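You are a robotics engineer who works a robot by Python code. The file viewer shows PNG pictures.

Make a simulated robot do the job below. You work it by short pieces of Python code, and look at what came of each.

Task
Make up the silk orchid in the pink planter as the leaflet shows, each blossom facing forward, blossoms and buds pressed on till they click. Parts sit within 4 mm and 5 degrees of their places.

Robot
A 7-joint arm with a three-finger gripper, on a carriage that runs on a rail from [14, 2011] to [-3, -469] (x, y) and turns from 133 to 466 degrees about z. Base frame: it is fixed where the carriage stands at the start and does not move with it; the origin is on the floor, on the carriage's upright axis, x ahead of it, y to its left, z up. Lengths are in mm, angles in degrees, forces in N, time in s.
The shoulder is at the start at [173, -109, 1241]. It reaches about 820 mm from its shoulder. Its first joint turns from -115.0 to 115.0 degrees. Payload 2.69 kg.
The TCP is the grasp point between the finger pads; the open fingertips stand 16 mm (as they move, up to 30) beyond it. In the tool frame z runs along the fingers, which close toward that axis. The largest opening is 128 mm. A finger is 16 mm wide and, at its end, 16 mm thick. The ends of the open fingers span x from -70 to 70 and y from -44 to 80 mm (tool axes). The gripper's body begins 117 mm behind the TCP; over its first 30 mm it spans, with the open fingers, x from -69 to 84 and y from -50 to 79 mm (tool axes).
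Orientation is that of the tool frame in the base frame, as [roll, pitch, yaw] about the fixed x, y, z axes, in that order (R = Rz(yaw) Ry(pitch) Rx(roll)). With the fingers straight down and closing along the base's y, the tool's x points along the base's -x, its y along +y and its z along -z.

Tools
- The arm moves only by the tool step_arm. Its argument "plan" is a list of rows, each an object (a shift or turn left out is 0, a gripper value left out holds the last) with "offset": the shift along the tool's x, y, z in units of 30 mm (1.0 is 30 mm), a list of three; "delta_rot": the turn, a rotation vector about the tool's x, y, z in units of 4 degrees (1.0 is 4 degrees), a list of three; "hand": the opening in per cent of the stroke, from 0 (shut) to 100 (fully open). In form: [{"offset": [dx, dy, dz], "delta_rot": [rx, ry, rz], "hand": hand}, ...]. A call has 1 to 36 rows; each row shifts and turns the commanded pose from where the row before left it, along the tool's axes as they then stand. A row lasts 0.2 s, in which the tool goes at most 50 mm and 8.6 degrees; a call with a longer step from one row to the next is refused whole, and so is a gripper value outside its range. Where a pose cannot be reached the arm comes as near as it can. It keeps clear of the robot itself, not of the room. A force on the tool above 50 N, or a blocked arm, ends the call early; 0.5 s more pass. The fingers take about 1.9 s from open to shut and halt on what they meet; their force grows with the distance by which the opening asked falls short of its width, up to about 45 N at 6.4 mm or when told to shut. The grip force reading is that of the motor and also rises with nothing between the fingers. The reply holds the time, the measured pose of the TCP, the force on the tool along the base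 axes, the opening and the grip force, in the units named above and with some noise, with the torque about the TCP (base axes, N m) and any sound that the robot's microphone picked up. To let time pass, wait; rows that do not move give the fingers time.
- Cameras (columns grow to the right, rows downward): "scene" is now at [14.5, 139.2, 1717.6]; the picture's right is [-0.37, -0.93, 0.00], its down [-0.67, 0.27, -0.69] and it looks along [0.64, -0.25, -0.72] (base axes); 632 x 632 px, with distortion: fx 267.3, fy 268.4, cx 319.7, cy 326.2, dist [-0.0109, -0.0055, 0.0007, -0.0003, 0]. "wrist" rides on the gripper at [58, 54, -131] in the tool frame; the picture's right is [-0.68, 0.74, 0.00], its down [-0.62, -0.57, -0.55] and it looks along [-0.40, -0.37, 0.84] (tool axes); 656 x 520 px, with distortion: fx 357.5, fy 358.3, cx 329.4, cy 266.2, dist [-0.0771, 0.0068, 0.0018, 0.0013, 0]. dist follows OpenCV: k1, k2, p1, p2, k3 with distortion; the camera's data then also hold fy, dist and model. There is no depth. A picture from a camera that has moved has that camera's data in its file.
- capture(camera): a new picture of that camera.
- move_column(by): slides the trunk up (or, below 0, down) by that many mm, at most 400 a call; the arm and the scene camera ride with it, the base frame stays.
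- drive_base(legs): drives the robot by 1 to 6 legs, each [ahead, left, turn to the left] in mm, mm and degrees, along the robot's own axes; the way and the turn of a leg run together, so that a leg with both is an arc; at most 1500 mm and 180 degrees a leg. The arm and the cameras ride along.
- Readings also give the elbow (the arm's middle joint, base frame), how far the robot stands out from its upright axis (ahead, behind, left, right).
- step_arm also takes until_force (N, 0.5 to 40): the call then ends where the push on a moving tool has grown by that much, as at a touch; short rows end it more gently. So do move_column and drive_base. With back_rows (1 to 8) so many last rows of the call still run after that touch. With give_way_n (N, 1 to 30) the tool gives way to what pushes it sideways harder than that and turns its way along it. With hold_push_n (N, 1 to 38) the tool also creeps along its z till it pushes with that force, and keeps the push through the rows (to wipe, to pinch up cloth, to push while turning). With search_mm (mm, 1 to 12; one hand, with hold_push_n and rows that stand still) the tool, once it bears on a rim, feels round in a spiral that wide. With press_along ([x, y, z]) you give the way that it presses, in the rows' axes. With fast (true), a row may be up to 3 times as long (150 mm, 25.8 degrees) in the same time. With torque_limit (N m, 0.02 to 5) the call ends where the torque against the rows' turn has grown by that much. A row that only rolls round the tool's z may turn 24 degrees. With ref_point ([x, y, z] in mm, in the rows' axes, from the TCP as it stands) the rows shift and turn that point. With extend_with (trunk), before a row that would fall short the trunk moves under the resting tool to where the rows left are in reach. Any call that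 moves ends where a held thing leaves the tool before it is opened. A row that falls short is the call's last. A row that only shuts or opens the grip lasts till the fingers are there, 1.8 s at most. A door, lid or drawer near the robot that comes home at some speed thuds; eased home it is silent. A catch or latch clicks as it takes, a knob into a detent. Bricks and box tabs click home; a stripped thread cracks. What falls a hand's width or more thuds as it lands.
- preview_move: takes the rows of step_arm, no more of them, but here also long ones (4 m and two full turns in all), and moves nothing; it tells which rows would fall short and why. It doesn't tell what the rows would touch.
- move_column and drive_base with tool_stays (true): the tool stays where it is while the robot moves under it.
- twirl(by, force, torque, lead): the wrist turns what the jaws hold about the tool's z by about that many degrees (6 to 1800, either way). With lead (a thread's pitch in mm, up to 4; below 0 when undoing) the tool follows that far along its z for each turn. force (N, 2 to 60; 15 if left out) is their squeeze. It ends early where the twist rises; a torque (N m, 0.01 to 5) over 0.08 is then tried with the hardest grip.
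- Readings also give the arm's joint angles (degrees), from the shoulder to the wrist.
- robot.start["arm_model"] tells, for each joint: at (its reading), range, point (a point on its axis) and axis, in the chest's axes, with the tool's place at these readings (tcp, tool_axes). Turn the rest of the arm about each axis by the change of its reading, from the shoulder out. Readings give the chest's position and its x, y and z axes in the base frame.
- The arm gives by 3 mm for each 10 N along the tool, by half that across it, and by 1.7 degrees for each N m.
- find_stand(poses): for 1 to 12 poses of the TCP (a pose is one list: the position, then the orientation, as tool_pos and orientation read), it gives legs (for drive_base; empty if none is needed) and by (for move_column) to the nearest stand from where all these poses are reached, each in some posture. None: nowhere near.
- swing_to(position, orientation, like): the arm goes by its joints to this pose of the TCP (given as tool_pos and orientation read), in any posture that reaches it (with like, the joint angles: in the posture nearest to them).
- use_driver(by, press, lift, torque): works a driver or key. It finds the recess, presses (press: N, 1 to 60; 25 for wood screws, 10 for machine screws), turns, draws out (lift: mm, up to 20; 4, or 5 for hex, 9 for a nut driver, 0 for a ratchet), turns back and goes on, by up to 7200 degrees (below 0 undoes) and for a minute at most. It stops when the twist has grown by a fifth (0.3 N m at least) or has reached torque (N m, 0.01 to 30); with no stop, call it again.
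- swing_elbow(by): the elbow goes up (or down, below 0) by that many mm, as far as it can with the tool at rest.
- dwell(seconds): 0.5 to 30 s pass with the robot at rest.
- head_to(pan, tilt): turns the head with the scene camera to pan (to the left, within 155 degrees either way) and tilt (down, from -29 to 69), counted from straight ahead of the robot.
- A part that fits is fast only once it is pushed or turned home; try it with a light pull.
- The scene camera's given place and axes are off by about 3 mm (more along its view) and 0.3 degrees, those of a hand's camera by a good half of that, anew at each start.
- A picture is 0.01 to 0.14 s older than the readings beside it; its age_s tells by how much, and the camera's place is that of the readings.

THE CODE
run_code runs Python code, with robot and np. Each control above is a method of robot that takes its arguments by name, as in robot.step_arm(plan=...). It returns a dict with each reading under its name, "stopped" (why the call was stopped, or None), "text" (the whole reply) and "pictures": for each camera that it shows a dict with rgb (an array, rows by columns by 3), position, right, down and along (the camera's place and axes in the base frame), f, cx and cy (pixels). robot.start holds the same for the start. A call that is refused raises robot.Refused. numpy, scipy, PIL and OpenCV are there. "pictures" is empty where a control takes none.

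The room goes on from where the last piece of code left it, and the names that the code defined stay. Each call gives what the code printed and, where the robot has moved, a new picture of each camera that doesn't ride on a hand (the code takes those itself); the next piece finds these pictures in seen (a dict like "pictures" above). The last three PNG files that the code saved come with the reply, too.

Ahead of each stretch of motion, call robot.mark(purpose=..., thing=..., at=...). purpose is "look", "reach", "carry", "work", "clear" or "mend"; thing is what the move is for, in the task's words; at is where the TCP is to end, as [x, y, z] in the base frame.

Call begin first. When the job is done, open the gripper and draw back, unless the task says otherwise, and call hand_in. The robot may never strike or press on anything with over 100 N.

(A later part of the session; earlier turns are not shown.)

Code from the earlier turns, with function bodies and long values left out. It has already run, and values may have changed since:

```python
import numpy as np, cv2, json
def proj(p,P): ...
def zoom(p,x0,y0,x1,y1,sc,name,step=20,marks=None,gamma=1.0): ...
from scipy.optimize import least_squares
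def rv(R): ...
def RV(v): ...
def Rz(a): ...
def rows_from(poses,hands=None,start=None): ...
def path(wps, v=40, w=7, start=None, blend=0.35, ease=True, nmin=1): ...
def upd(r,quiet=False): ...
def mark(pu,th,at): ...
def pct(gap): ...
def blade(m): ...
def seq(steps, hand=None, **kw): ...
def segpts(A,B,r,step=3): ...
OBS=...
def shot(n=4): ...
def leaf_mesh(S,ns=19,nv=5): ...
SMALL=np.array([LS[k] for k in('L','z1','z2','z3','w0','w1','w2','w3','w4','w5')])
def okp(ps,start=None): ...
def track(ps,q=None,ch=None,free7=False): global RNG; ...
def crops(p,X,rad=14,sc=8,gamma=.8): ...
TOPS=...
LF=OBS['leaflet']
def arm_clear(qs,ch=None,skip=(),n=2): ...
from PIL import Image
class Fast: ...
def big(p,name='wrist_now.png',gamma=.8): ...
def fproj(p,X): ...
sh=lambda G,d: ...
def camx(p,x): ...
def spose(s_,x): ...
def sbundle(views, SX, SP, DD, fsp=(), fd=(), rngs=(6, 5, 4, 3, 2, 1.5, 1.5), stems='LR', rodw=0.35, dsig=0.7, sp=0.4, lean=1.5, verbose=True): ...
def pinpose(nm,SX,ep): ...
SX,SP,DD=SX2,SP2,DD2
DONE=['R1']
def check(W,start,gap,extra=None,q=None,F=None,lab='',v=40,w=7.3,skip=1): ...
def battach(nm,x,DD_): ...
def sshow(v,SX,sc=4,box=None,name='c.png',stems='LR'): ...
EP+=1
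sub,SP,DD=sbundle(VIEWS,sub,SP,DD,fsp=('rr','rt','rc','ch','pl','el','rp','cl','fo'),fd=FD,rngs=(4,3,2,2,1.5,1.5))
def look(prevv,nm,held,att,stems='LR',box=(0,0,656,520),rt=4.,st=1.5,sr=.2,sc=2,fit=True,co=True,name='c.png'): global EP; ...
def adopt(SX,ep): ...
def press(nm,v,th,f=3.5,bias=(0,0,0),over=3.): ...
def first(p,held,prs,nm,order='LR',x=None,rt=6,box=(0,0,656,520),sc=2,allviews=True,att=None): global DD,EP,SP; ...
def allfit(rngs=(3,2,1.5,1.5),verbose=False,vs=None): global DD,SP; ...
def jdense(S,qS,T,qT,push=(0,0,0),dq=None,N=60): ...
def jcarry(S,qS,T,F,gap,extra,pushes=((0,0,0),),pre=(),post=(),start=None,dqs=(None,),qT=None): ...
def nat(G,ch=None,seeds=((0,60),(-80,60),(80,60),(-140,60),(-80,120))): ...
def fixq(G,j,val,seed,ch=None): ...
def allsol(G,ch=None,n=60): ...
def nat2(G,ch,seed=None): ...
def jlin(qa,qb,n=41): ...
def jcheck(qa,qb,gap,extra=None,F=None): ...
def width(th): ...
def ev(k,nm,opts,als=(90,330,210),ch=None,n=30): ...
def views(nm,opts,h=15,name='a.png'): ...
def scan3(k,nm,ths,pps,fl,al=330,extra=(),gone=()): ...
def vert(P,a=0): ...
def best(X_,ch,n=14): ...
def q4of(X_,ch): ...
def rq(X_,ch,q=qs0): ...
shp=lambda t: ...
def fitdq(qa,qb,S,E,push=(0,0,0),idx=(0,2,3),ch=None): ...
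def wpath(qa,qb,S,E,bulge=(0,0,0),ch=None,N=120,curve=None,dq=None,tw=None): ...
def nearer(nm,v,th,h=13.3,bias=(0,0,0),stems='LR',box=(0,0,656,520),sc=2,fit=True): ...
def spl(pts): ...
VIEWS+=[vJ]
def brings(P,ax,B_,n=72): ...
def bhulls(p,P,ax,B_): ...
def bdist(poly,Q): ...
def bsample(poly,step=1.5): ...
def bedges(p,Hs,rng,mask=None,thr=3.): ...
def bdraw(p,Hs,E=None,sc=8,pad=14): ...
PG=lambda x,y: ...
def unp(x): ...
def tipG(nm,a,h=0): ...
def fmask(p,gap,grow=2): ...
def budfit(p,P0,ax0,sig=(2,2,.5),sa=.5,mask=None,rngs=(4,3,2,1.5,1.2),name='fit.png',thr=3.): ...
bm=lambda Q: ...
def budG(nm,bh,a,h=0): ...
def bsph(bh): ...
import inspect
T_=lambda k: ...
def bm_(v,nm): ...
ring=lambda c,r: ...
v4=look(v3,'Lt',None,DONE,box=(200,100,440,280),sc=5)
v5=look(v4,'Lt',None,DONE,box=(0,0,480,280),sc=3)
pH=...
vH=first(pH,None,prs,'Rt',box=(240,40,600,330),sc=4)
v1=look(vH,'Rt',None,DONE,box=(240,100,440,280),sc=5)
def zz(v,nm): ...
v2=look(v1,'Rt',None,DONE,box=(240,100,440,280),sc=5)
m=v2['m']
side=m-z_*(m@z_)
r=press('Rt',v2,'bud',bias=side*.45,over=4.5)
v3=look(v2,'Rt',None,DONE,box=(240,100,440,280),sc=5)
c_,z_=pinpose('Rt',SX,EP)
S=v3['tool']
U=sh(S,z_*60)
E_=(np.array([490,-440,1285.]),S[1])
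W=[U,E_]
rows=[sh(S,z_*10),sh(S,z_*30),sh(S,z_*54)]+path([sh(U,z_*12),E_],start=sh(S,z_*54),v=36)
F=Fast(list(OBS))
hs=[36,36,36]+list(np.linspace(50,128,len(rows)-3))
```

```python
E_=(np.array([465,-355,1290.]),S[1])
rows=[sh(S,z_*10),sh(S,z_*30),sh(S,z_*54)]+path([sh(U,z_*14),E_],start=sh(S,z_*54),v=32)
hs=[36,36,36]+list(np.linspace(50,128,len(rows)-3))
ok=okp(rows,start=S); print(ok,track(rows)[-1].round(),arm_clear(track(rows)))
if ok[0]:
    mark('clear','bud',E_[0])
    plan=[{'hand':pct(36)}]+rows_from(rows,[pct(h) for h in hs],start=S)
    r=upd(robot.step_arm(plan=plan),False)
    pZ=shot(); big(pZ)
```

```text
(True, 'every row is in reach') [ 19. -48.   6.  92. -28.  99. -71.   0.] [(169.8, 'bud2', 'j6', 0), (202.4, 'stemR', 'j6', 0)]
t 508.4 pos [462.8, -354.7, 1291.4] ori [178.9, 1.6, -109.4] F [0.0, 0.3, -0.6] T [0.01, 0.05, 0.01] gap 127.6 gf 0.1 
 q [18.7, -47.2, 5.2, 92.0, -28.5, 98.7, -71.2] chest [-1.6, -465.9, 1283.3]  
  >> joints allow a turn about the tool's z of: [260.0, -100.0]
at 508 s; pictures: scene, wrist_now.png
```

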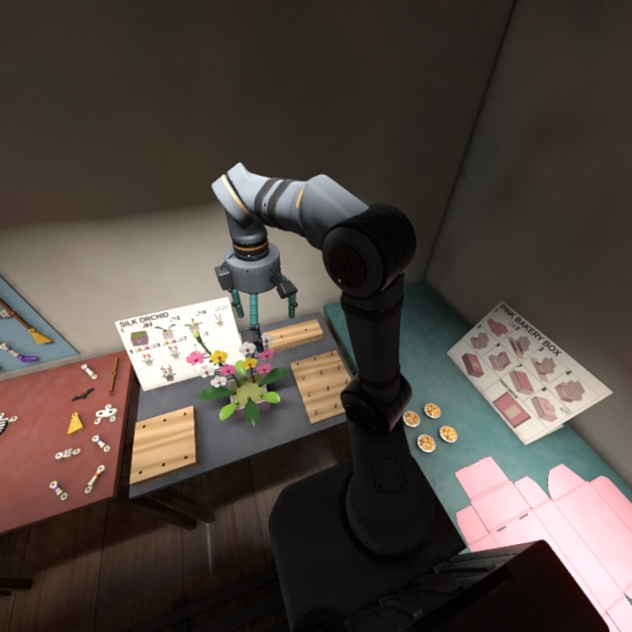

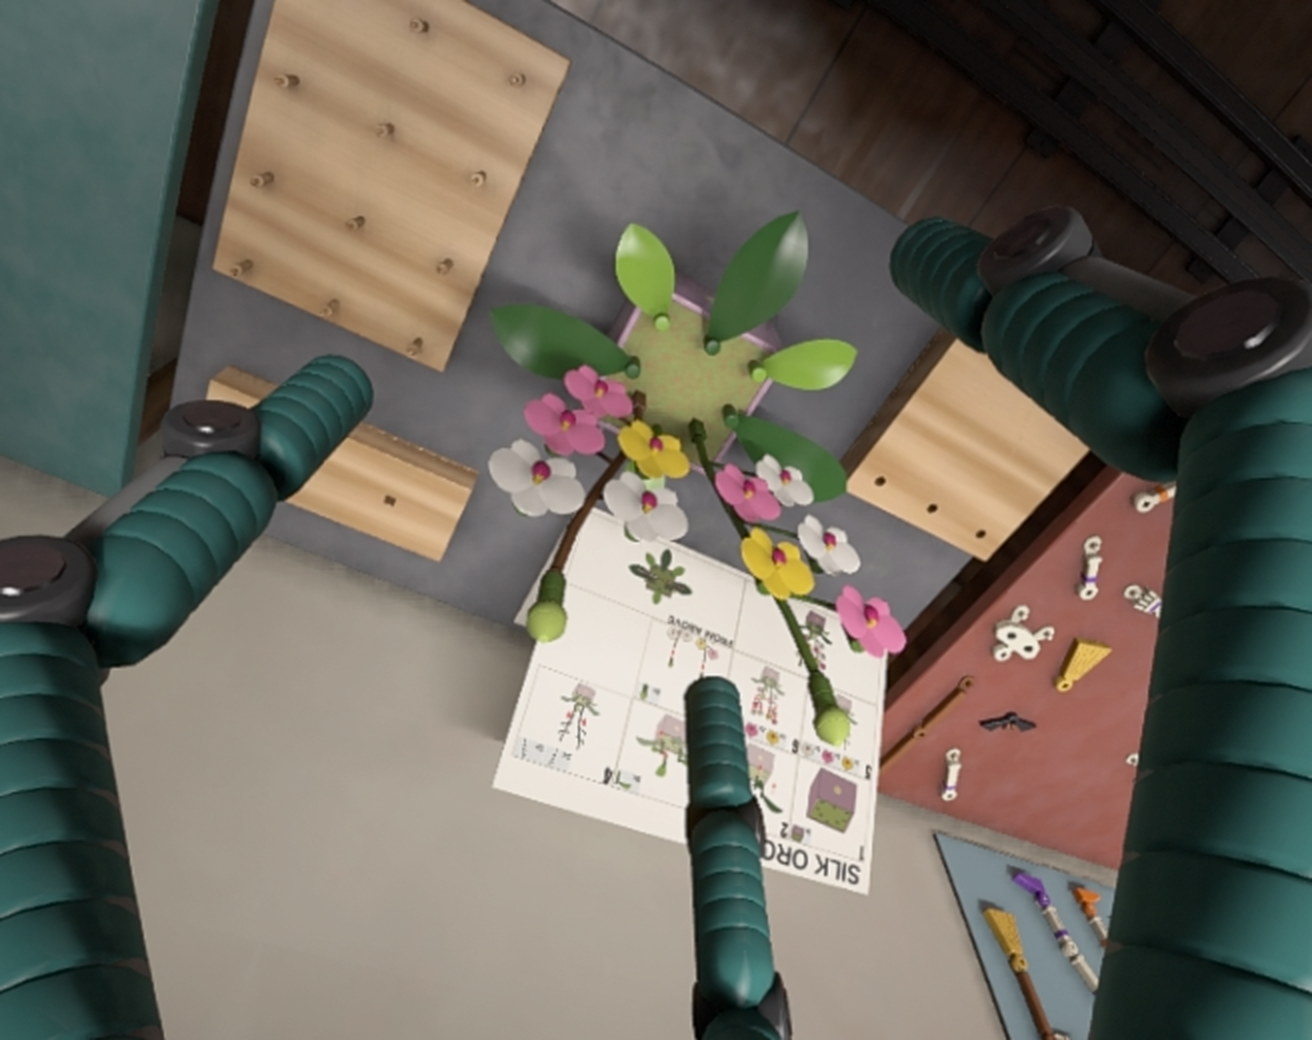

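```python
ks=('FR','F','FL','L','R')
uv0=[(330.5,161.3),(356,173.3),(378.7,186.3),(365.3,209.7),(316,184.5)]
print(proj(pZ,np.array([TOPS[k] for k in ks],float)).round(1).tolist())
crops(pZ,uv0,rad=10,sc=10).save('b.png')
im=Image.fromarray(pZ['rgb']).crop((225,85,475,385)).resize((1000,1200),Image.BICUBIC).rotate(180); im.save('z.png')
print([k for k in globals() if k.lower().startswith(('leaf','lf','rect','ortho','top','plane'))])
```

```text
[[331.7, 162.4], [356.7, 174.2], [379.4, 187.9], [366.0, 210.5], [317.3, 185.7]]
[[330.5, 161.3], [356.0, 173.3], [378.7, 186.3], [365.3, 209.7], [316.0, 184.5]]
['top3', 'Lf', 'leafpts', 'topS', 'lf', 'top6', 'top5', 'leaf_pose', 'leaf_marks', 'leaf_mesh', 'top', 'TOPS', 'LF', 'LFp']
at 508 s; pictures: b.png, z.png
```

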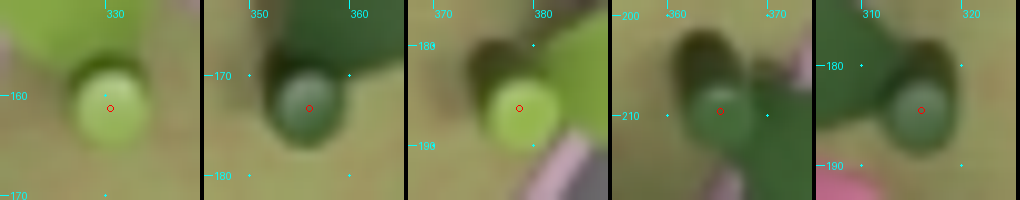

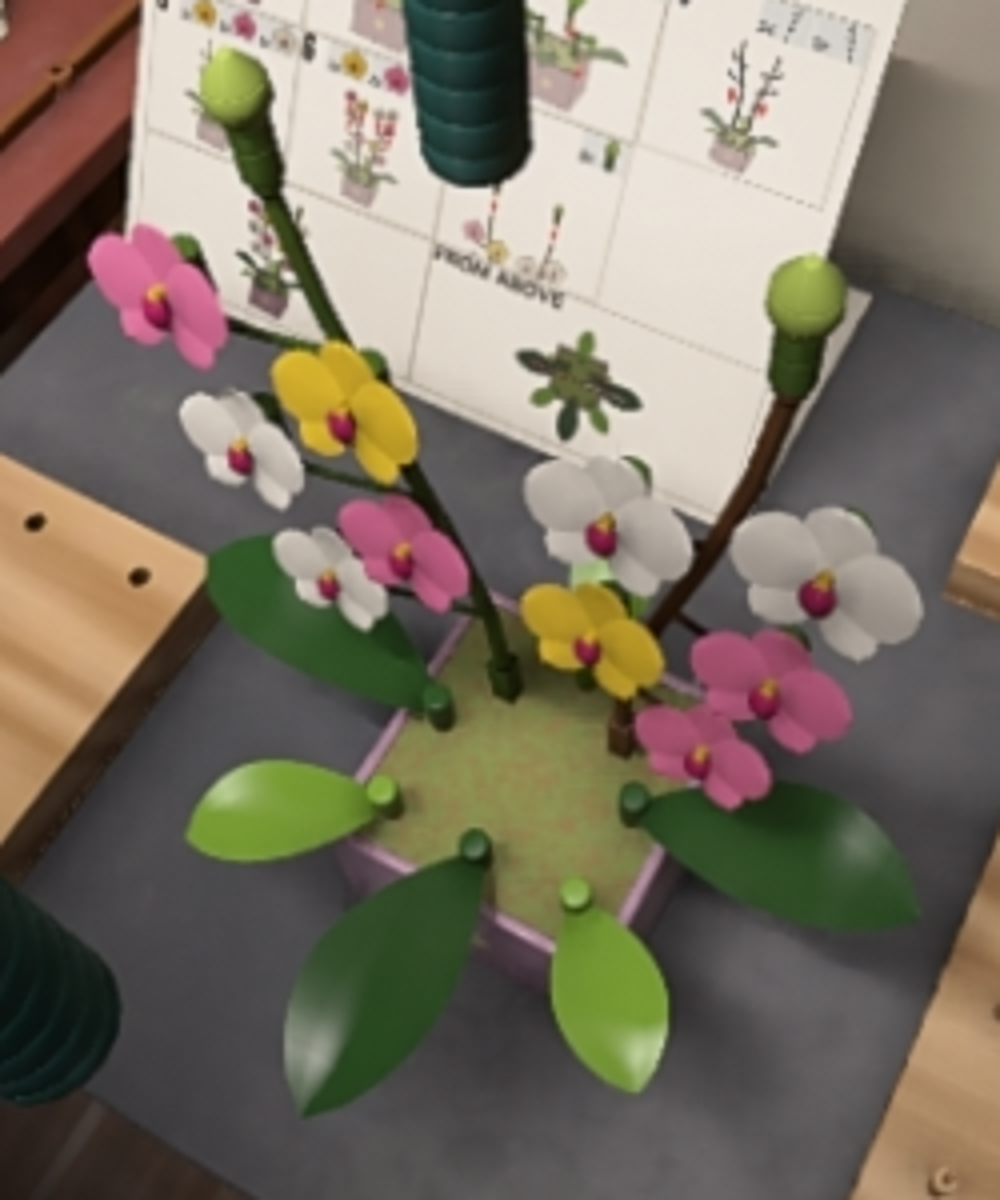

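```python
prs=[(T_(k),u) for k,u in zip(ks,[(330.6,161.5),(356,173.5),(378.9,186.9),(365.4,210.2),(316,185)])]
vZ=first(pZ,None,prs,'Rt',box=(225,85,475,385),sc=4)
pz=camx(vZ['p'],vZ['x'])
for nm in('Lt','Rt'):
    c_,z_=pinpose(nm,SX,EP); budfit(pz,c_,z_,sig=(1,1,2),sa=3,thr=1.5,name=None)
for n_ in DONE:
    P,R=battach(n_,SX[EP,n_[0]],DD); print(n_,P.round(0),rv(R).round(1))
# leaf tips
ph=camx(vH['p'],vH['x'])
tz={'FR':(315.5,111.8),'F':(398.5,105.3),'FL':(428,175.5),'R':(245,156),'L':(423,241)}
th_={'FR':(361,-5),'FL':(501,87),'R':(265.5,57)}
crops(pZ,list(tz.values()),rad=10,sc=10).save('b.png')
```

```text
pnp [ 1.19  1.85 -3.35  0.09 -0.   -0.06] res px [ 0.1  0.  -0.1 -0.1 -0.1  0.3 -0.1 -0.3  0.2  0.1] sd [3.2  3.32 3.74]
coarse L [-1.5  1.5  3.9 -0.8  0.2] score 0.22
coarse R [-7.9  3.  -6.4  0.5 -0.4] score 0.20
cam [ 3.71  1.89 -1.29 -0.02  0.25  0.17] {'pts': [0.2, 0.1, -0.0, 0.1, -0.2, 0.5, -0.2, -0.1, 0.3, 0.1], 'L': (0.21, 215), 'R': (0.54, 149), 'R1': (2.03, 121), 'R2': (1.36, 129), 'L1': (0.11, 113), 'L2': (0.24, 156), 'R3': (1.27, 128), 'L3': (0.12, 151), 'L4': (0.13, 159), 'R4': (1.44, 152), 'R5': (1.01, 143), 'L5': (0.23, 159)}
stem (51, 'L') [ 0.07  0.14  0.2  -1.27 -0.78 -0.19]
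stem (51, 'R') [ 0.17  0.11 -0.08  0.72 -1.12 -2.93]
all: cam [ 3.89  2.05 -0.45 -0.03  0.33  0.08] {'pts': [0.2, 0.2, -0.1, 0.1, -0.3, 0.5, -0.2, -0.1, 0.3, 0.2], 'L': (0.22, 216), 'R': (0.61, 149), 'R1': (1.94, 122), 'R2': (0.89, 133), 'L1': (0.12, 113), 'L2': (0.25, 156), 'R3': (1.57, 128), 'L3': (0.13, 151), 'L4': (0.14, 159), 'R4': (1.41, 151), 'R5': (1.1, 142), 'L5': (0.21, 159)} [[-0.02, 0.14, 0.26, -1.29, -0.68, -0.24], [0.46, 0.09, -0.1, 0.76, -0.83, -2.83]] fo -0.51
{'L1': [0.1, 0.3, 0.5], 'L2': [-0.1, 0.2, 0.4], 'L3': [0.6, -0.0, -0.1], 'L4': [-0.3, 0.1, 0.4], 'L5': [1.2, -0.2, -0.1], 'Lt': [0.3, -0.2, 0.5], 'R1': [0.1, 0.2, 0.6], 'R2': [-0.1, 0.3, 0.3], 'R3': [0.3, -0.2, -0.2], 'R4': [-0.2, 0.1, 0.4], 'R5': [0.7, -0.0, -0.2], 'Rt': [0.5, -0.2, 0.6], 'Rb1': [-0.4, 0.8, 0.5], 'Rr1': [-0.1, -0.4, -0.2], 'Rb2': [0.1, 0.4, 0.2], 'Rr2': [-0.1, -0.1, -0.2], 'Lb1': [-0.6, 0.9, 0.5], 'Lr1': [-0.3, 0.3, 0.2], 'Lb2': [-0.1, 0.3, 0.2], 'Lr2': [-0.0, 0.8, 0.3], 'Rb3': [-0.2, 1.1, 0.8], 'Rr3': [0.1, 0.0, -0.1], 'Lb3': [-0.8, 1.2, 0.6], 'Lr3': [-0.2, 0.4, 0.1], 'Lb4': [-0.2, 0.3, 0.1], 'Lr4': [-0.2, 0.2, 0.4], 'Rb4': [-0.0, 0.4, 0.3], 'Rr4': [-0.2, 0.1, -0.1], 'Rb5': [-0.1, 0.9, 0.4], 'Rr5': [-0.3, -0.6, -0.3], 'Lb5': [-0.7, 1.2, 0.8], 'Lr5': [-0.0, 0.6, -0.3]}
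bud: shift [-0.74 -0.84 -1.23] tilt [ 2.5  3.3 -0.2] rms 0.46 [26, 43] sd [0.64 0.71 0.97 0.82 0.9 ]
bud: shift [ 3.6  -0.02  0.76] tilt [1.7 0.1 0. ] rms 0.36 [23, 42] sd [0.65 0.21 0.91 0.58 0.3 ]
R1 [ 576. -326.  963.] [ 59.  -62.  -78.5]
R2 [ 578. -285. 1013.] [ 59.1 -61.7 -78.4]
L1 [ 580. -175.  963.] [ 58.4 -60.9 -74.5]
L2 [ 579. -216. 1014.] [ 58.8 -60.7 -73.9]
R3 [ 574. -345. 1035.] [ 59.3 -61.9 -78.1]
L3 [ 579. -155. 1035.] [ 58.6 -60.8 -74.4]
L4 [ 578. -208. 1089.] [ 58.3 -61.1 -74.4]
R4 [ 577. -292. 1089.] [ 59.2 -61.6 -78.2]
R5 [ 572. -354. 1107.] [ 58.8 -61.9 -78.8]
L5 [ 578. -146. 1108.] [ 59.1 -60.6 -74.5]
[[315.5, 111.8], [398.5, 105.3], [428.0, 175.5], [245.0, 156.0], [423.0, 241.0]]
at 508 s; pictures: c.png, b.png
```

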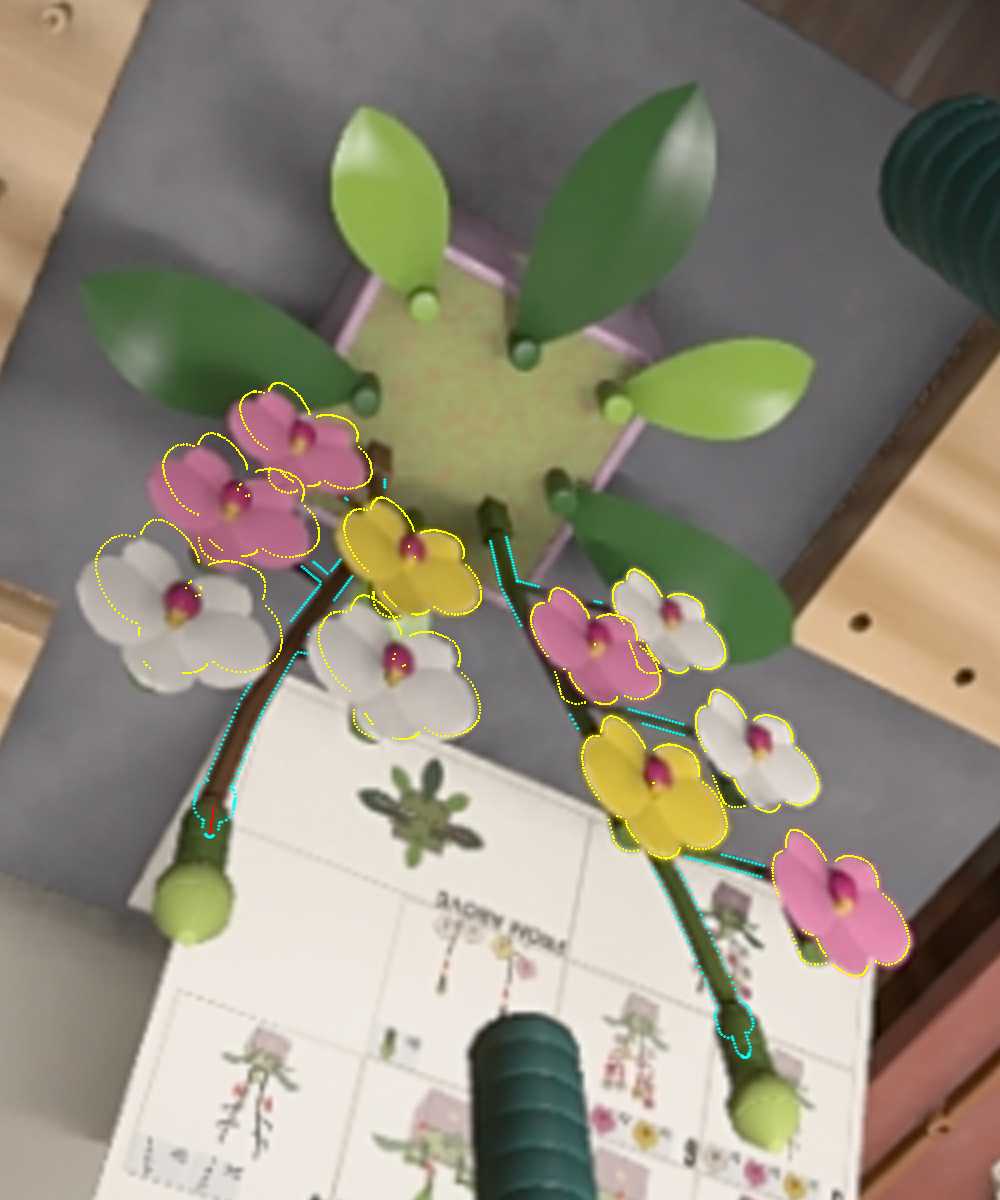

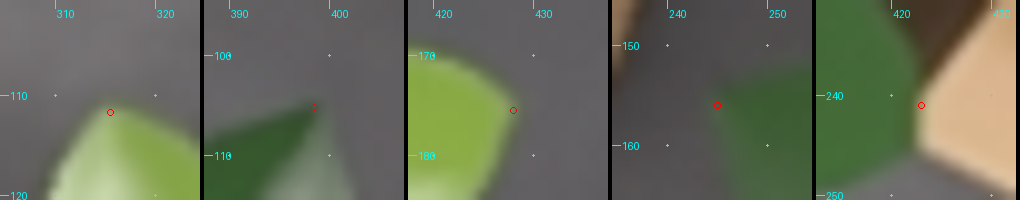

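```python
VIEWS.pop()
best_=[]
for dx in([0]*6,[0,0,0,0,1.0,0],[0,0,0,.5,1.,0],[0,0,0,0,1.5,1.],[0,0,5,0,0,0]):
    v=dict(vZ); v['x']=vZ['x'].copy(); sub={(EP,'L'):SX[EP,'L'].copy(),(EP,'R'):SX[EP-1,'R']+np.array(dx,float)}
    sub,_,_=sbundle([v],sub,SP,DD,rngs=(5,4,3,3,2,2,1.5),verbose=False)
    sc_=np.mean([v['rms'][k][0] for k in('R1','R2','R3','R4','R5')]); best_.append((sc_,v,sub)); print(dx,round(sc_,2),sub[EP,'R'].round(2),sub[EP,'L'].round(2),v['x'].round(2))
sc_,v,sub=min(best_,key=lambda b:b[0]); SX.update(sub); vZ=v; print(v['rms']); sshow(vZ,SX,sc=4,box=(225,85,475,385))
```

```text
[0, 0, 0, 0, 0, 0] 0.13 [ 0.17  0.15 -0.    0.75 -0.47  0.49] [ 0.18  0.02  0.14 -1.19 -0.73 -0.49] [ 3.24  2.13 -1.33  0.05  0.29 -0.16]
[0, 0, 0, 0, 1.0, 0] 0.13 [ 0.17  0.15 -0.01  0.75 -0.47  0.49] [ 0.18  0.02  0.14 -1.19 -0.73 -0.49] [ 3.23  2.13 -1.33  0.05  0.29 -0.16]
[0, 0, 0, 0.5, 1.0, 0] 0.13 [ 0.17  0.15 -0.    0.75 -0.47  0.48] [ 0.18  0.02  0.14 -1.19 -0.72 -0.49] [ 3.25  2.12 -1.34  0.05  0.29 -0.16]
[0, 0, 0, 0, 1.5, 1.0] 0.13 [ 0.16  0.16 -0.01  0.75 -0.47  0.48] [ 0.18  0.01  0.14 -1.19 -0.73 -0.49] [ 3.22  2.14 -1.36  0.05  0.29 -0.16]
[0, 0, 5, 0, 0, 0] 0.13 [ 0.18  0.15 -0.    0.75 -0.47  0.49] [ 0.17  0.02  0.14 -1.19 -0.72 -0.49] [ 3.23  2.11 -1.35  0.05  0.29 -0.16]
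{'pts': [0.1, 0.2, -0.1, 0.1, -0.2, 0.3, -0.0, -0.2, 0.3, 0.3], 'L': (0.21, 214), 'R': (0.23, 143), 'R1': (0.1, 124), 'R2': (0.12, 136), 'L1': (0.1, 113), 'L2': (0.24, 156), 'R3': (0.11, 132), 'L3': (0.12, 151), 'L4': (0.13, 159), 'R4': (0.18, 143), 'R5': (0.12, 140), 'L5': (0.21, 159)}
at 508 s; pictures: c.png
```

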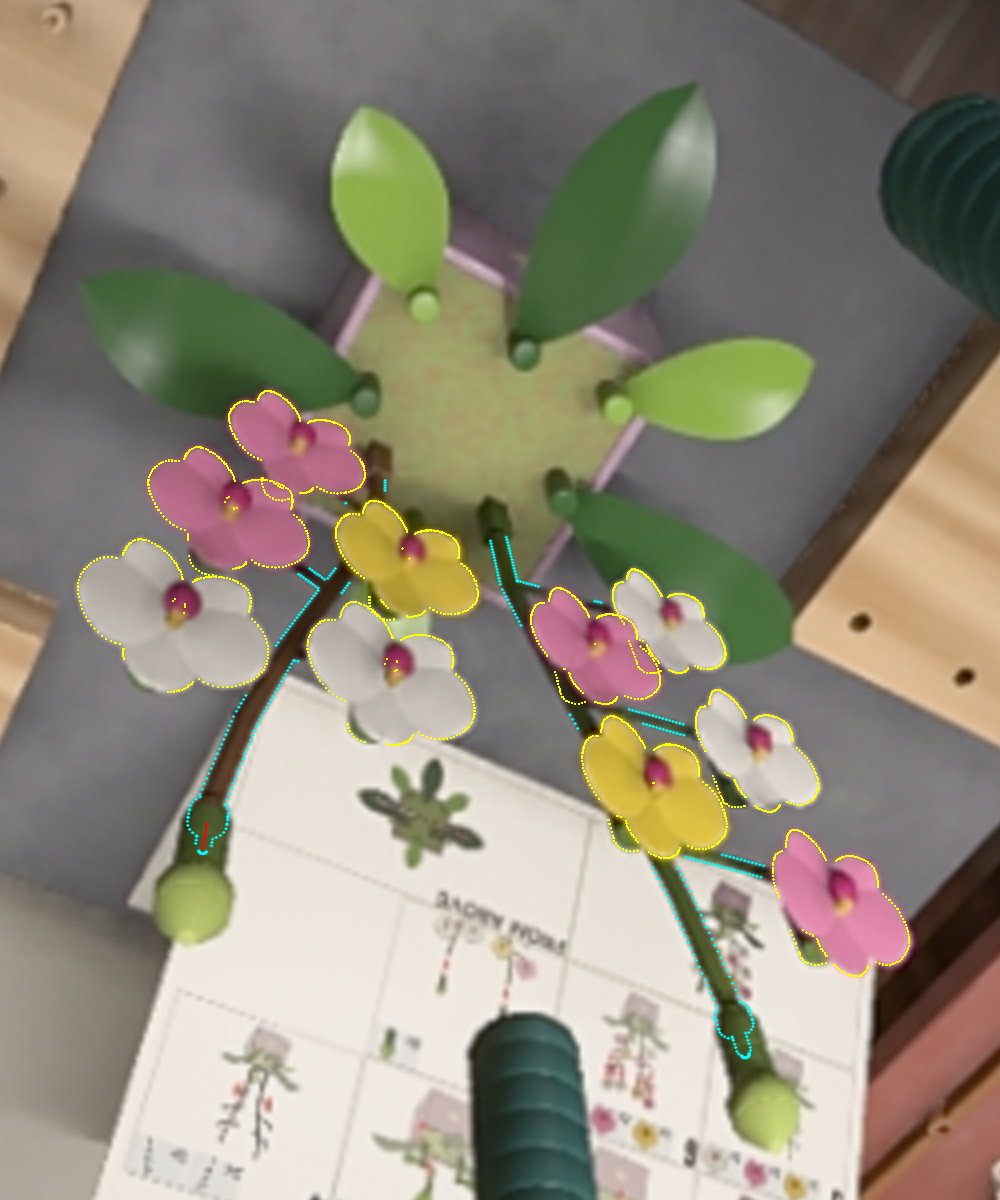

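```python
pz=camx(vZ['p'],vZ['x'])
for nm in('Lt','Rt'):
    c_,z_=pinpose(nm,SX,EP); budfit(pz,c_,z_,sig=(1,1,2),sa=3,thr=1.5,name=None)
c_,z_=pinpose('Lt',SX,47); budfit(ph,c_,z_,sig=(1,1,2),sa=3,thr=1.5,name='fit.png')
for n_ in DONE:
    P,R=battach(n_,SX[EP,n_[0]],DD); P0,R0=battach('R2',np.zeros(6),DD); print(n_,rv(R@R0.T).round(1),end='; ')
def solve(obs,z=None):
    f=lambda X:np.concatenate([np.ravel(proj(p,np.array([np.r_[X[:2],X[2] if z is None else z]])))-u for p,u in obs]+[[X[2]*1e-6]])
    r=least_squares(f,[580,-250,880.]); return (r.x if z is None else np.r_[r.x[:2],z]),r.fun[:-1].round(1)
crops(pH,[(265.5,57),(501,87),(361,3)],rad=10,sc=10).save('b.png')
XR,e=solve([(pz,(245,156.2)),(ph,(265.7,57))]); XF,e2=solve([(pz,(428.2,175.5)),(ph,(501,87))]); print('\n',XR,e,XF,e2)
for k,u,z,nom in[('R',(245,156.2),XR[2],-90),('F',(398.6,105.2),XR[2],180),('L',(422.8,245.3),XR[2],90),('FL',(428.2,175.5),XF[2],135),('FR',(315.3,111.3),XF[2],-135)]:
    X,_=solve([(pz,u)],z); d=X-T_(k); print(k,'len %.1f'%np.hypot(*d[:2]),'yaw err %.1f'%((np.degrees(np.arctan2(d[1],d[0]))-nom+.7+180)%360-180))
```

```text
bud: shift [-0.72 -0.74 -1.38] tilt [ 2.4  2.9 -0.2] rms 0.45 [26, 41] sd [0.62 0.69 0.96 0.79 0.87]
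bud: shift [-0.2  -0.07 -1.16] tilt [ 1.3  0.1 -0. ] rms 0.37 [23, 42] sd [0.45 0.16 0.69 0.56 0.29]
bud: shift [-0.63 -1.99 -1.12] tilt [ 1.4  6.2 -0.4] rms 0.60 [42, 70] sd [0.18 0.63 0.67 0.3  0.71]
R1 [ 0.7 -0.5  0.2]; R2 [ 0.8 -0.5  0.5]; L1 [-1.5 -0.6 -0. ]; L2 [-1.5 -0.8  0.5]; R3 [ 0.7 -0.7  0.6]; L3 [-1.3 -0.7  0.1]; L4 [-1.7 -0.7 -0.1]; R4 [ 0.8 -0.5  0.7]; R5 [ 0.7 -0.3 -0. ]; L5 [-1.  -0.9  0.2]; [[265.5, 57.0], [501.0, 87.0], [361.0, 3.0]]

 [ 583.56 -416.33  894.6 ] [ 0.1  0.  -0.1 -0. ] [ 484.18 -152.25  883.09] [-0.6 -0.5  0.5  0.4]
R len 118.0 yaw err 0.8
F len 118.7 yaw err 1.7
L len 116.1 yaw err -1.3
FL len 79.1 yaw err 0.2
FR len 79.4 yaw err -0.0
at 508 s; pictures: fit.png, b.png
```

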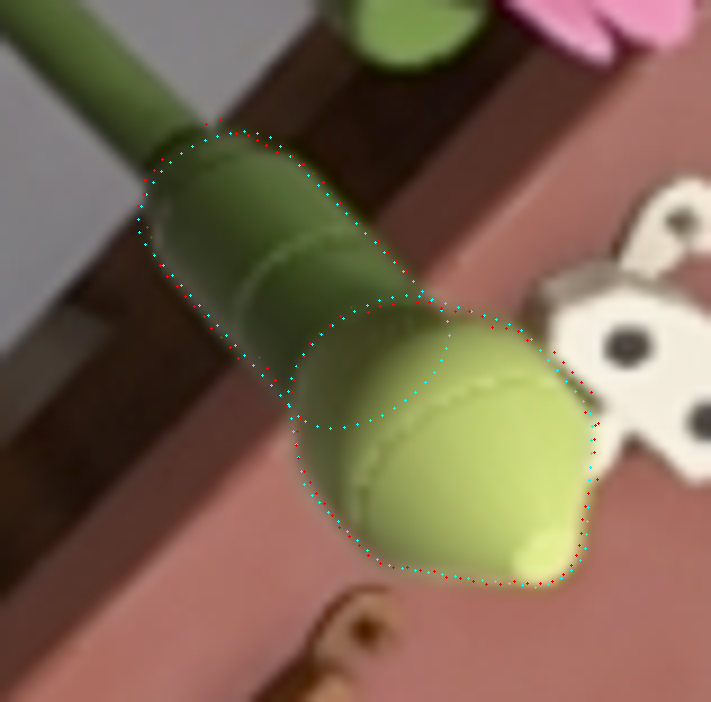

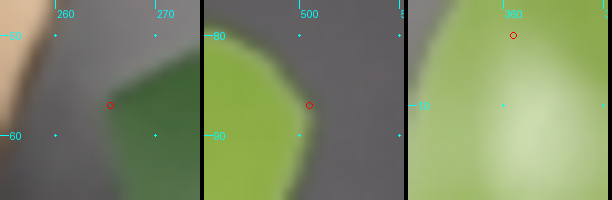

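```python
p5=camx(v5['p'],v5['x'])
U={'5':(p5,(331.2,193.3),v5['ep']),'h':(ph,(563.3,311.8),47),'z':(pz,(417.5,368.5),EP)}
ims=[crops(p,[u],rad=14,sc=10) for p,u,_ in U.values()]+[crops(p5,[(265.8,139.3)],rad=14,sc=10),crops(pz,[(271.8,316.5)],rad=14,sc=10)]
im=Image.new('RGB',(sum(i.width for i in ims),ims[0].height)); x=0
for i in ims: im.paste(i,(x,0)); x+=i.width
im.save('b.png')
def f(X):
    out=[]
    for p,u,ep in U.values():
        c,z=pinpose('Lt',SX,ep); M=spose('L',SX[ep,'L'])[1]; out.append(np.ravel(proj(p,np.array([c+M@X])))-u)
    return np.concatenate(out)
r_=least_squares(f,[0,0,45.]); print('bud1 tip in the pin frame',r_.x.round(2),r_.fun.round(1),'lean %.1f'%np.degrees(np.hypot(*r_.x[:2])/r_.x[2]))
c,z=pinpose('Rt',SX,EP); print('bud2 tip expected',proj(pz,np.array([c+z*r_.x[2]])))
X,_=solve([(p5,(265.8,139.3))],XF[2]); d=X-T_('B'); print('B len %.1f yaw err %.1f'%(np.hypot(*d[:2]),np.degrees(np.arctan2(d[1],d[0]))+.7))
```

```text
[[331.2, 193.3]]
[[563.3, 311.8]]
[[417.5, 368.5]]
[[265.8, 139.3]]
[[271.8, 316.5]]
bud1 tip in the pin frame [ 0.5  -0.01 41.01] [ 0.3 -0.7 -0.8 -0.2  0.8  1.6] lean 0.7
bud2 tip expected [271.74 317.89]
B len 76.6 yaw err 10.7
at 508 s; pictures: b.png
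```

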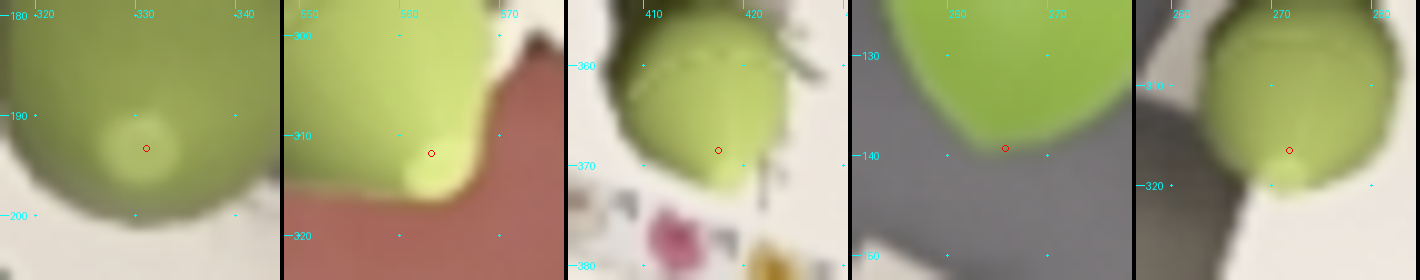

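```python
for k in ['top3','Lf','topS','lf','top6','top5','top','LF','LFp','leafpts','leaf_pose','leaf_marks','leaf_mesh']:
    x=globals()[k]; print(k,type(x),getattr(x,'shape',None), (list(x.keys()) if isinstance(x,dict) else (str(x)[:200] if not callable(x) else '')))
print(LF if isinstance(LF,dict) and len(str(LF))<3000 else '')
import glob,os
print(sorted([(os.path.basename(f)) for f in glob.glob('*.png')]))
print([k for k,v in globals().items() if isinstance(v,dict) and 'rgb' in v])
print(proj(p5,np.array([TOPS['B']],float)))
zoom(p5,240,60,320,150,10,'z.png',step=10,marks=[np.ravel(proj(p5,np.array([TOPS['B']],float)))]+[np.ravel(proj(p5,np.array([T_('B')+[79.2*np.cos(np.radians(a-.7)),79.2*np.sin(np.radians(a-.7)),9]]))) for a in(0,5,10,15)])
```

```text
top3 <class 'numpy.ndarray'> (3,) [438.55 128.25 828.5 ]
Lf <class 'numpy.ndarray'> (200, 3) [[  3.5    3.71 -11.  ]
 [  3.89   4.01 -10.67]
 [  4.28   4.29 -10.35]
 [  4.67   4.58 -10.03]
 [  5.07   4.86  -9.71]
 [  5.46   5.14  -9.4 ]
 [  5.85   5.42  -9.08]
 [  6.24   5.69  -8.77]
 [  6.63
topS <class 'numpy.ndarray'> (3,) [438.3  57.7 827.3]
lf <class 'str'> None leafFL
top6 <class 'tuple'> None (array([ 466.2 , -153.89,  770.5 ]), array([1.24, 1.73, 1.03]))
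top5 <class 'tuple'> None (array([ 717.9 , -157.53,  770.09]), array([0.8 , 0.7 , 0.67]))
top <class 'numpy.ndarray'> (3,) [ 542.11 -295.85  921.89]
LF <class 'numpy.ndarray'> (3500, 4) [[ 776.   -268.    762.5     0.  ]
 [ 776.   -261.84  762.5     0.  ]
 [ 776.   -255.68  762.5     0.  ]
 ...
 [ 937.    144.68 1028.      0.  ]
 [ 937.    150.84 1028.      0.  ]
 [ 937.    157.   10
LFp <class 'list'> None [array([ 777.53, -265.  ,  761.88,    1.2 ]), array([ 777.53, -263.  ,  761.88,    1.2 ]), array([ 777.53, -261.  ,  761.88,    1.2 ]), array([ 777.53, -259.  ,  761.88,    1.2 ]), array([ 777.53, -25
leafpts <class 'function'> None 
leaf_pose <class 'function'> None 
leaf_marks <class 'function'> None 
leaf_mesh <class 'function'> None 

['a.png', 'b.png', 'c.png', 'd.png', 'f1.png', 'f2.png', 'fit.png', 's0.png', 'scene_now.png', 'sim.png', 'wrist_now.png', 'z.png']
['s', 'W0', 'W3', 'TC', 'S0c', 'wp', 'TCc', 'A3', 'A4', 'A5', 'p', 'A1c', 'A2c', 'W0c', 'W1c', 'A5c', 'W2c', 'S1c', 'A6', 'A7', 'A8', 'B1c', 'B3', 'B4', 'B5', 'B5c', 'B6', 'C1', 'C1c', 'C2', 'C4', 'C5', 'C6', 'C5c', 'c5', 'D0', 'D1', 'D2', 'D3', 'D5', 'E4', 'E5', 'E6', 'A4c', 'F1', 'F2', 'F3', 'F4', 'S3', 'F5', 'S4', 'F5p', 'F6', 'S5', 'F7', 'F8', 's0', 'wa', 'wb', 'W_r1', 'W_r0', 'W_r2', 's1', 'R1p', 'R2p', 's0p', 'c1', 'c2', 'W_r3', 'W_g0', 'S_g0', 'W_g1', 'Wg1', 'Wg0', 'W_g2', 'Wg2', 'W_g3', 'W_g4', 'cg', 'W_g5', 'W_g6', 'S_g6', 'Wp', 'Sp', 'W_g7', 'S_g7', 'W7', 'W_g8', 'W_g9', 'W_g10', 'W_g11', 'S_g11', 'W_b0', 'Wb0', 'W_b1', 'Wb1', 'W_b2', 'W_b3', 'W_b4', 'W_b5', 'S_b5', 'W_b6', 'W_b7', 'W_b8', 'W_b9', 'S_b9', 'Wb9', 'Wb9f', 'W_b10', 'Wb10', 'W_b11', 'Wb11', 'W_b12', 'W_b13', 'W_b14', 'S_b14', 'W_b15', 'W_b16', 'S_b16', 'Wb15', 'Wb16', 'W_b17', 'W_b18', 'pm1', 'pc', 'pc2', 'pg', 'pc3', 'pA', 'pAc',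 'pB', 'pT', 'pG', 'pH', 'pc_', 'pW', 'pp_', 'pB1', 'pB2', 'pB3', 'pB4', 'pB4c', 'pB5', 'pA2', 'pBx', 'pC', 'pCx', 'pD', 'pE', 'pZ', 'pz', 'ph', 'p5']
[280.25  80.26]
at 508 s; pictures: z.png
```

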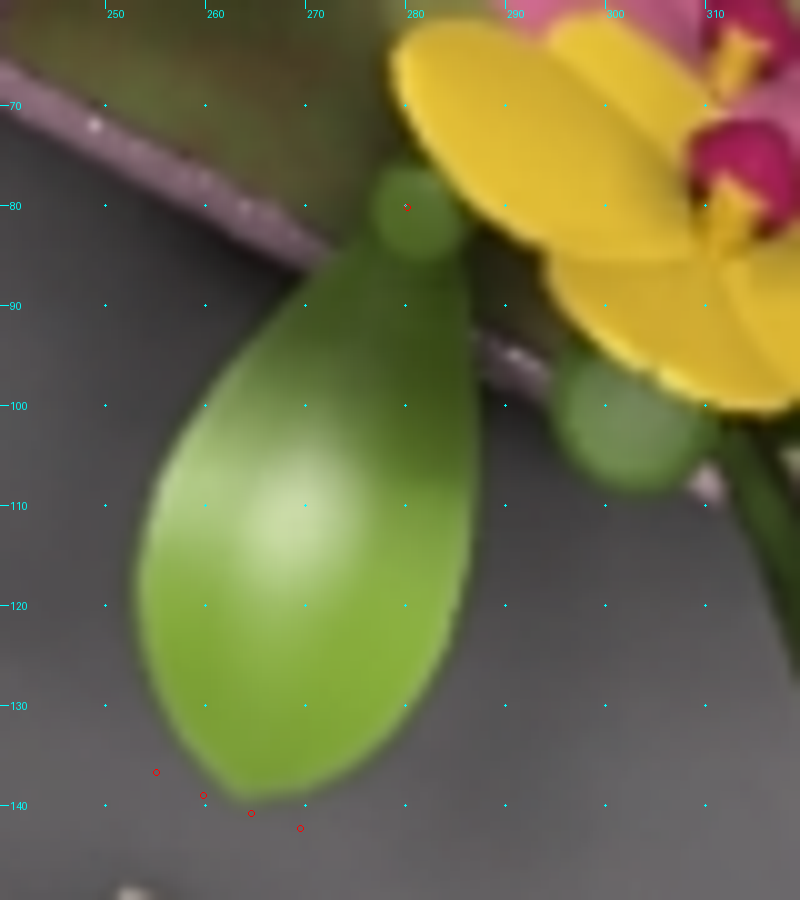

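```python
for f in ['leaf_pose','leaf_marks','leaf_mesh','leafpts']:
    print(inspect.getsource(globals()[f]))
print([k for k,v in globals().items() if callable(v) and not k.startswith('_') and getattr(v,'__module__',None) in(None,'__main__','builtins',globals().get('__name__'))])
o=OBS['leafB']; print(o.shape,o[np.argmax(o[:,0])],o[np.argmax(o[:,2])])
for k in('leafFL','leafFR','leafF','leafL','leafR'):
    o=OBS[k]; d=np.hypot(o[:,0]-583.7,o[:,1]+252); print(k,o[np.argmax(d)])
```

```text
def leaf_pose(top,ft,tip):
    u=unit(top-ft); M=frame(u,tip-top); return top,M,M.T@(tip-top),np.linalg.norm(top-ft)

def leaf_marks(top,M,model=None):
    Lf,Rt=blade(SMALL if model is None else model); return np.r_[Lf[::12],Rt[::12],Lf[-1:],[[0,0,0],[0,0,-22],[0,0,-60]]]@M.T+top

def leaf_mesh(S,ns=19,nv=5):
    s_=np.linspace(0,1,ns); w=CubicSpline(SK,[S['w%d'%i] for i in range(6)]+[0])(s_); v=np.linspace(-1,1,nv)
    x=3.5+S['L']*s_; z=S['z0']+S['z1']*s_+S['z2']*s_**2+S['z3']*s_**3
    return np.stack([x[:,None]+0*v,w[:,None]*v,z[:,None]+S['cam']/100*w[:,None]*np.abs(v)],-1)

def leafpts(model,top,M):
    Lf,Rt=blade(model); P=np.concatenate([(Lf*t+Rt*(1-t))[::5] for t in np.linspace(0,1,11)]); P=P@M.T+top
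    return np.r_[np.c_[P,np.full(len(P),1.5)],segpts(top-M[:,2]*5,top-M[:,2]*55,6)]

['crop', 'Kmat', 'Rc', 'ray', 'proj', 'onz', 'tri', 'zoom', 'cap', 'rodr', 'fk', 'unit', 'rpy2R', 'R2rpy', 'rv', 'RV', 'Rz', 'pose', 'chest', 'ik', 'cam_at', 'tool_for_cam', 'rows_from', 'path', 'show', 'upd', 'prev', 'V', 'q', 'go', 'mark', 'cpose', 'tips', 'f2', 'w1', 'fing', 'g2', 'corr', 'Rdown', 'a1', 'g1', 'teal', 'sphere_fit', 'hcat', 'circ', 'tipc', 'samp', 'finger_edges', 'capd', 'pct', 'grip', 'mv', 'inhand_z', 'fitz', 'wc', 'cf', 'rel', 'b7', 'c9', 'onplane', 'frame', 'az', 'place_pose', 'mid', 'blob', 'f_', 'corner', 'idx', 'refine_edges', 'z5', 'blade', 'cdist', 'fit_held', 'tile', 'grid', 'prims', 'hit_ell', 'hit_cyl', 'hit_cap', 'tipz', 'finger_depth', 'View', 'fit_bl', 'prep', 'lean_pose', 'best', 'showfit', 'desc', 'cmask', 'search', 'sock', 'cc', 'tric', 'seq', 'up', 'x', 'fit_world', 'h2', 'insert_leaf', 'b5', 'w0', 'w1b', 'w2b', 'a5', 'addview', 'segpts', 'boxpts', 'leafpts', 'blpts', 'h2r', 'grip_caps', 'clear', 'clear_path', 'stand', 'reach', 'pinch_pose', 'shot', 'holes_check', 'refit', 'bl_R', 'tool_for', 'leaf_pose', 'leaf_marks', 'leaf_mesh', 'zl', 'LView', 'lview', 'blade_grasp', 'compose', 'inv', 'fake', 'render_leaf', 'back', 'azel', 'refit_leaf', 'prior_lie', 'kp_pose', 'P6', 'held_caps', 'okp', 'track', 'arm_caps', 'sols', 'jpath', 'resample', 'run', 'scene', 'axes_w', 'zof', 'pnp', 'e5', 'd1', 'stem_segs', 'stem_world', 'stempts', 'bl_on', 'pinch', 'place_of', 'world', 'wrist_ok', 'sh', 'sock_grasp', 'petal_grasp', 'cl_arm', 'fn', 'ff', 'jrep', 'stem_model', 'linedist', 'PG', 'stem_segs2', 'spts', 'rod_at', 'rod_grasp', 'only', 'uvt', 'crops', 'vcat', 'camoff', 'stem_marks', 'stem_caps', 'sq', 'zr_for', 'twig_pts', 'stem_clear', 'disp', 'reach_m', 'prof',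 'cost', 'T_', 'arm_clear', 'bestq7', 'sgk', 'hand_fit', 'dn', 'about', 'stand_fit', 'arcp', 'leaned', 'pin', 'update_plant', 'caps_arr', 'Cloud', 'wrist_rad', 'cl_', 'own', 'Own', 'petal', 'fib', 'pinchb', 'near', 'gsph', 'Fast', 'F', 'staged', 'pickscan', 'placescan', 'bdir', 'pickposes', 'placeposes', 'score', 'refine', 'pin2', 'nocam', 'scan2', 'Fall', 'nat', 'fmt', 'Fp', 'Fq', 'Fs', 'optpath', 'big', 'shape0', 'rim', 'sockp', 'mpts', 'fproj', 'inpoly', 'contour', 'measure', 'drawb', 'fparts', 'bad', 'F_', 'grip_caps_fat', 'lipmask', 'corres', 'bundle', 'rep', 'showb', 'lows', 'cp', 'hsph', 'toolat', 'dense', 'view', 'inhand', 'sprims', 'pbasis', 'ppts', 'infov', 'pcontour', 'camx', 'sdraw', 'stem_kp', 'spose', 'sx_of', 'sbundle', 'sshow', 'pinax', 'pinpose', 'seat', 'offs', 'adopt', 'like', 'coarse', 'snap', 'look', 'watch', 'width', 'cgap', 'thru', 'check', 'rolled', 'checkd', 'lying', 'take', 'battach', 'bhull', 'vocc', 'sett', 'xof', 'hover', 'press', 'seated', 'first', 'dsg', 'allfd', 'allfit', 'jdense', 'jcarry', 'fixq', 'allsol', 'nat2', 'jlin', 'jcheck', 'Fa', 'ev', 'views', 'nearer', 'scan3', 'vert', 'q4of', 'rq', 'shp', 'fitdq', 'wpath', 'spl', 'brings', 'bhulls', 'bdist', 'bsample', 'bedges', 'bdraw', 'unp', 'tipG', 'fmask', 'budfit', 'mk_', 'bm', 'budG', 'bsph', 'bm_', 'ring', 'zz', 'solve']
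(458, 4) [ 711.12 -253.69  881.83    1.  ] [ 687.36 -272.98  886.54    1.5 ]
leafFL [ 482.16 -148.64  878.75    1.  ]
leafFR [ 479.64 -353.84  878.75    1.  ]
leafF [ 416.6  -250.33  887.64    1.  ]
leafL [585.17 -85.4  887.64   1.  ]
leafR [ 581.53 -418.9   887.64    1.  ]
at 508 s; pictures: none, as the robot has not moved
```

```python
print(SMALL); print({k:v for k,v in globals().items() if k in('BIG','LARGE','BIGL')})
from scipy.ndimage import map_coordinates, gaussian_filter
def loutline(S,top,R):
    m=leaf_mesh(S,ns=41,nv=3); o=np.r_[m[4:,0],m[4:-1,2][::-1]]; return o@R.T+top
def leaffit(p,S,top,yaw,name=None,rngs=(7,5,3,2,1.5),stop=.7,stilt=1.5,sc=8,thr=3):
    im=gaussian_filter(p['rgb'].astype(float),(.6,.6,0)); g=im[...,1]-.5*(im[...,0]+im[...,2])
    x=np.zeros(6); un=lambda x:(top+x[:3],RV(np.array([x[3],x[4],0]))@Rz(yaw+x[5]))
    for rng in rngs:
        uv=fproj(p,loutline(S,*un(x))); tg=np.gradient(uv,axis=0); n=np.c_[tg[:,1],-tg[:,0]]; n/=np.linalg.norm(n,axis=1)[:,None]
        if np.mean(np.sum(n*(uv-uv.mean(0)),1))<0: n=-n
        s_=np.arange(-rng-1,rng+1.01,.25); P=uv[:,None]+n[:,None]*s_[None,:,None]
        pr=map_coordinates(g,[P[...,1],P[...,0]],order=1,mode='nearest'); d=-(pr[:,8:]-pr[:,:-8])/2; k=d.argmax(1); st=d.max(1); off=s_[4:-4][k]
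        ins=map_coordinates(g,[(uv+n*(off-2)[:,None])[:,1],(uv+n*(off-2)[:,None])[:,0]],order=1,mode='nearest')
        ok=(st>thr)&(k>0)&(k<d.shape[1]-1)&(ins>8)&(uv[:,0]>3)&(uv[:,1]>3)&(uv[:,0]<p['rgb'].shape[1]-3)&(uv[:,1]<p['rgb'].shape[0]-3); E=uv+n*off[:,None]
        r_=least_squares(lambda y:np.r_[np.sum((fproj(p,loutline(S,*un(y)))-E)*n,1)[ok]/.4,y[:3]/stop*2,y[3:5]/stilt*2],x,loss='soft_l1'); x=r_.x
    print('leaf yaw %.1f (%+.1f)'%(yaw+x[5],x[5]),'shift',x[:3].round(1),'tilt',x[3:5].round(1),'rms %.2f'%(np.sqrt(np.mean(r_.fun[:-5]**2))*.4),ok.sum(),'sd yaw %.2f'%np.sqrt(np.linalg.inv(r_.jac.T@r_.jac)[5,5]))
    uv=fproj(p,loutline(S,*un(x))); lo=np.maximum(uv.min(0)-14,0).astype(int); hi=(uv.max(0)+14).astype(int)
    return x,zoom(p,lo[0],lo[1],hi[0],hi[1],sc,name,step=0,marks=np.r_[uv[::2],fproj(p,un(x)[0][None])])
ims=[]
for p_,k,y in[(pz,'FL',134.3),(pz,'FR',-135.7),(ph,'FL',134.3),(p5,'B',-.7+5),(camx(v4['p'],v4['x']) if False else camx(VIEWS[-2]['p'],VIEWS[-2]['x']),'B',-.7+5)]:
    print(k,end=' '); ims.append(leaffit(p_,SMALL,T_(k),y,sc=5)[1])
im=Image.new('RGB',(sum(i.width+4 for i in ims),max(i.height for i in ims))); x=0
for i in ims: im.paste(i,(x,0)); x+=i.width+4
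im.save('b.png')
```

```text
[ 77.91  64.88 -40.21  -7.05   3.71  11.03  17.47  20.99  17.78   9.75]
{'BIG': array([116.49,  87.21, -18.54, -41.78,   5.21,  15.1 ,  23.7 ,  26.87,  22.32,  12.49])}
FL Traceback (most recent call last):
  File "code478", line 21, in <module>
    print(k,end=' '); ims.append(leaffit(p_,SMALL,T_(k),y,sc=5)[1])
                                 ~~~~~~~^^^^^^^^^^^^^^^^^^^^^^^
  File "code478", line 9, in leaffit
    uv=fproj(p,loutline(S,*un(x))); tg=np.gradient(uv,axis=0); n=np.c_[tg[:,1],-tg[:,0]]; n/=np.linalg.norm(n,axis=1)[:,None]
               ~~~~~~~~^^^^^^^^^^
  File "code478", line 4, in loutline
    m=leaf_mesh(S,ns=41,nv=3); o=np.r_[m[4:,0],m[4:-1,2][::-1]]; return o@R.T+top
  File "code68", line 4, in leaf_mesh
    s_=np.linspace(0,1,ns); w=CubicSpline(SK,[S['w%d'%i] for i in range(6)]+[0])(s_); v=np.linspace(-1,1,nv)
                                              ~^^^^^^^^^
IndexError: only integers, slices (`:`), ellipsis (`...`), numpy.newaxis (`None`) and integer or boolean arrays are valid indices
at 508 s; pictures: none, as the robot has not moved
```

```python
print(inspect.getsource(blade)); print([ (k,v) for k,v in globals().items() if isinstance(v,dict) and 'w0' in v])
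def loutline(S,top,R):
    if isinstance(S,dict):
        m=leaf_mesh(S,ns=41,nv=3); o=np.r_[m[4:,0],m[4:-1,2][::-1]]
    else:
        a,b=blade(S); o=np.r_[a[20::5],a[-1:],b[20::5][::-1]]
    return o@R.T+top
def hc(ims,name):
    im=Image.new('RGB',(sum(i.width+4 for i in ims),max(i.height for i in ims))); x=0
    for i in ims: im.paste(i,(x,0)); x+=i.width+4
    im.save(name)
ims=[]
for p_,k,y in[(pz,'FL',134.3),(pz,'FR',-135.7),(ph,'FL',134.3),(p5,'B',-.7+5),(camx(VIEWS[-2]['p'],VIEWS[-2]['x']),'B',-.7+5)]:
    print(k,end=' '); ims.append(leaffit(p_,SMALL,T_(k),y,sc=5)[1])
hc(ims,'b.png')
```

```text
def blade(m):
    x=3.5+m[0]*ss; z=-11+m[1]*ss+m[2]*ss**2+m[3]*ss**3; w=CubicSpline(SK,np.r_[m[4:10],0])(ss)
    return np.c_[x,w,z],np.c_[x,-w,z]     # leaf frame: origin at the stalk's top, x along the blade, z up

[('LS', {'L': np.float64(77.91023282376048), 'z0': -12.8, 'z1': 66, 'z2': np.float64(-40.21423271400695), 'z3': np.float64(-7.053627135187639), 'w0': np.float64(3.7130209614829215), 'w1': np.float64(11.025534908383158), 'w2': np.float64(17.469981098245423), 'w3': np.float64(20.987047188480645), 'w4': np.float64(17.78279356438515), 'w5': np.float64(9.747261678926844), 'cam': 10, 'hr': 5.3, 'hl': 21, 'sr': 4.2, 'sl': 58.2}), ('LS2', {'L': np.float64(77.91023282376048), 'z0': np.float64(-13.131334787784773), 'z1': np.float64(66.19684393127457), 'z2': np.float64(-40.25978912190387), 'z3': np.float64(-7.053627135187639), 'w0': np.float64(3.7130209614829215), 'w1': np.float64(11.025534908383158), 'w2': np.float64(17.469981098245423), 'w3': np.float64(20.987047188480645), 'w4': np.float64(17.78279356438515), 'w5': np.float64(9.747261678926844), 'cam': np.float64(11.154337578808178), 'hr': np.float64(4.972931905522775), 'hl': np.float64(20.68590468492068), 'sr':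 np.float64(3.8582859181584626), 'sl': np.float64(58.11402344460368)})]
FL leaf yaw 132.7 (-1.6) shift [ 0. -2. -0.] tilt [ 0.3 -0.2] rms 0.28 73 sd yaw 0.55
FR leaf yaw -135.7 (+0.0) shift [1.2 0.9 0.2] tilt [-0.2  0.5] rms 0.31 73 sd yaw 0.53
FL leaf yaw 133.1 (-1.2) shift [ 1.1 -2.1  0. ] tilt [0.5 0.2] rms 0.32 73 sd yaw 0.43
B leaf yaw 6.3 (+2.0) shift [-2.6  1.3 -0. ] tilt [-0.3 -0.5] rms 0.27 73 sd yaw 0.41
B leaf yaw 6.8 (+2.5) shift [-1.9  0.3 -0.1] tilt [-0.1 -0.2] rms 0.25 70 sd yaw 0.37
at 508 s; pictures: b.png
```

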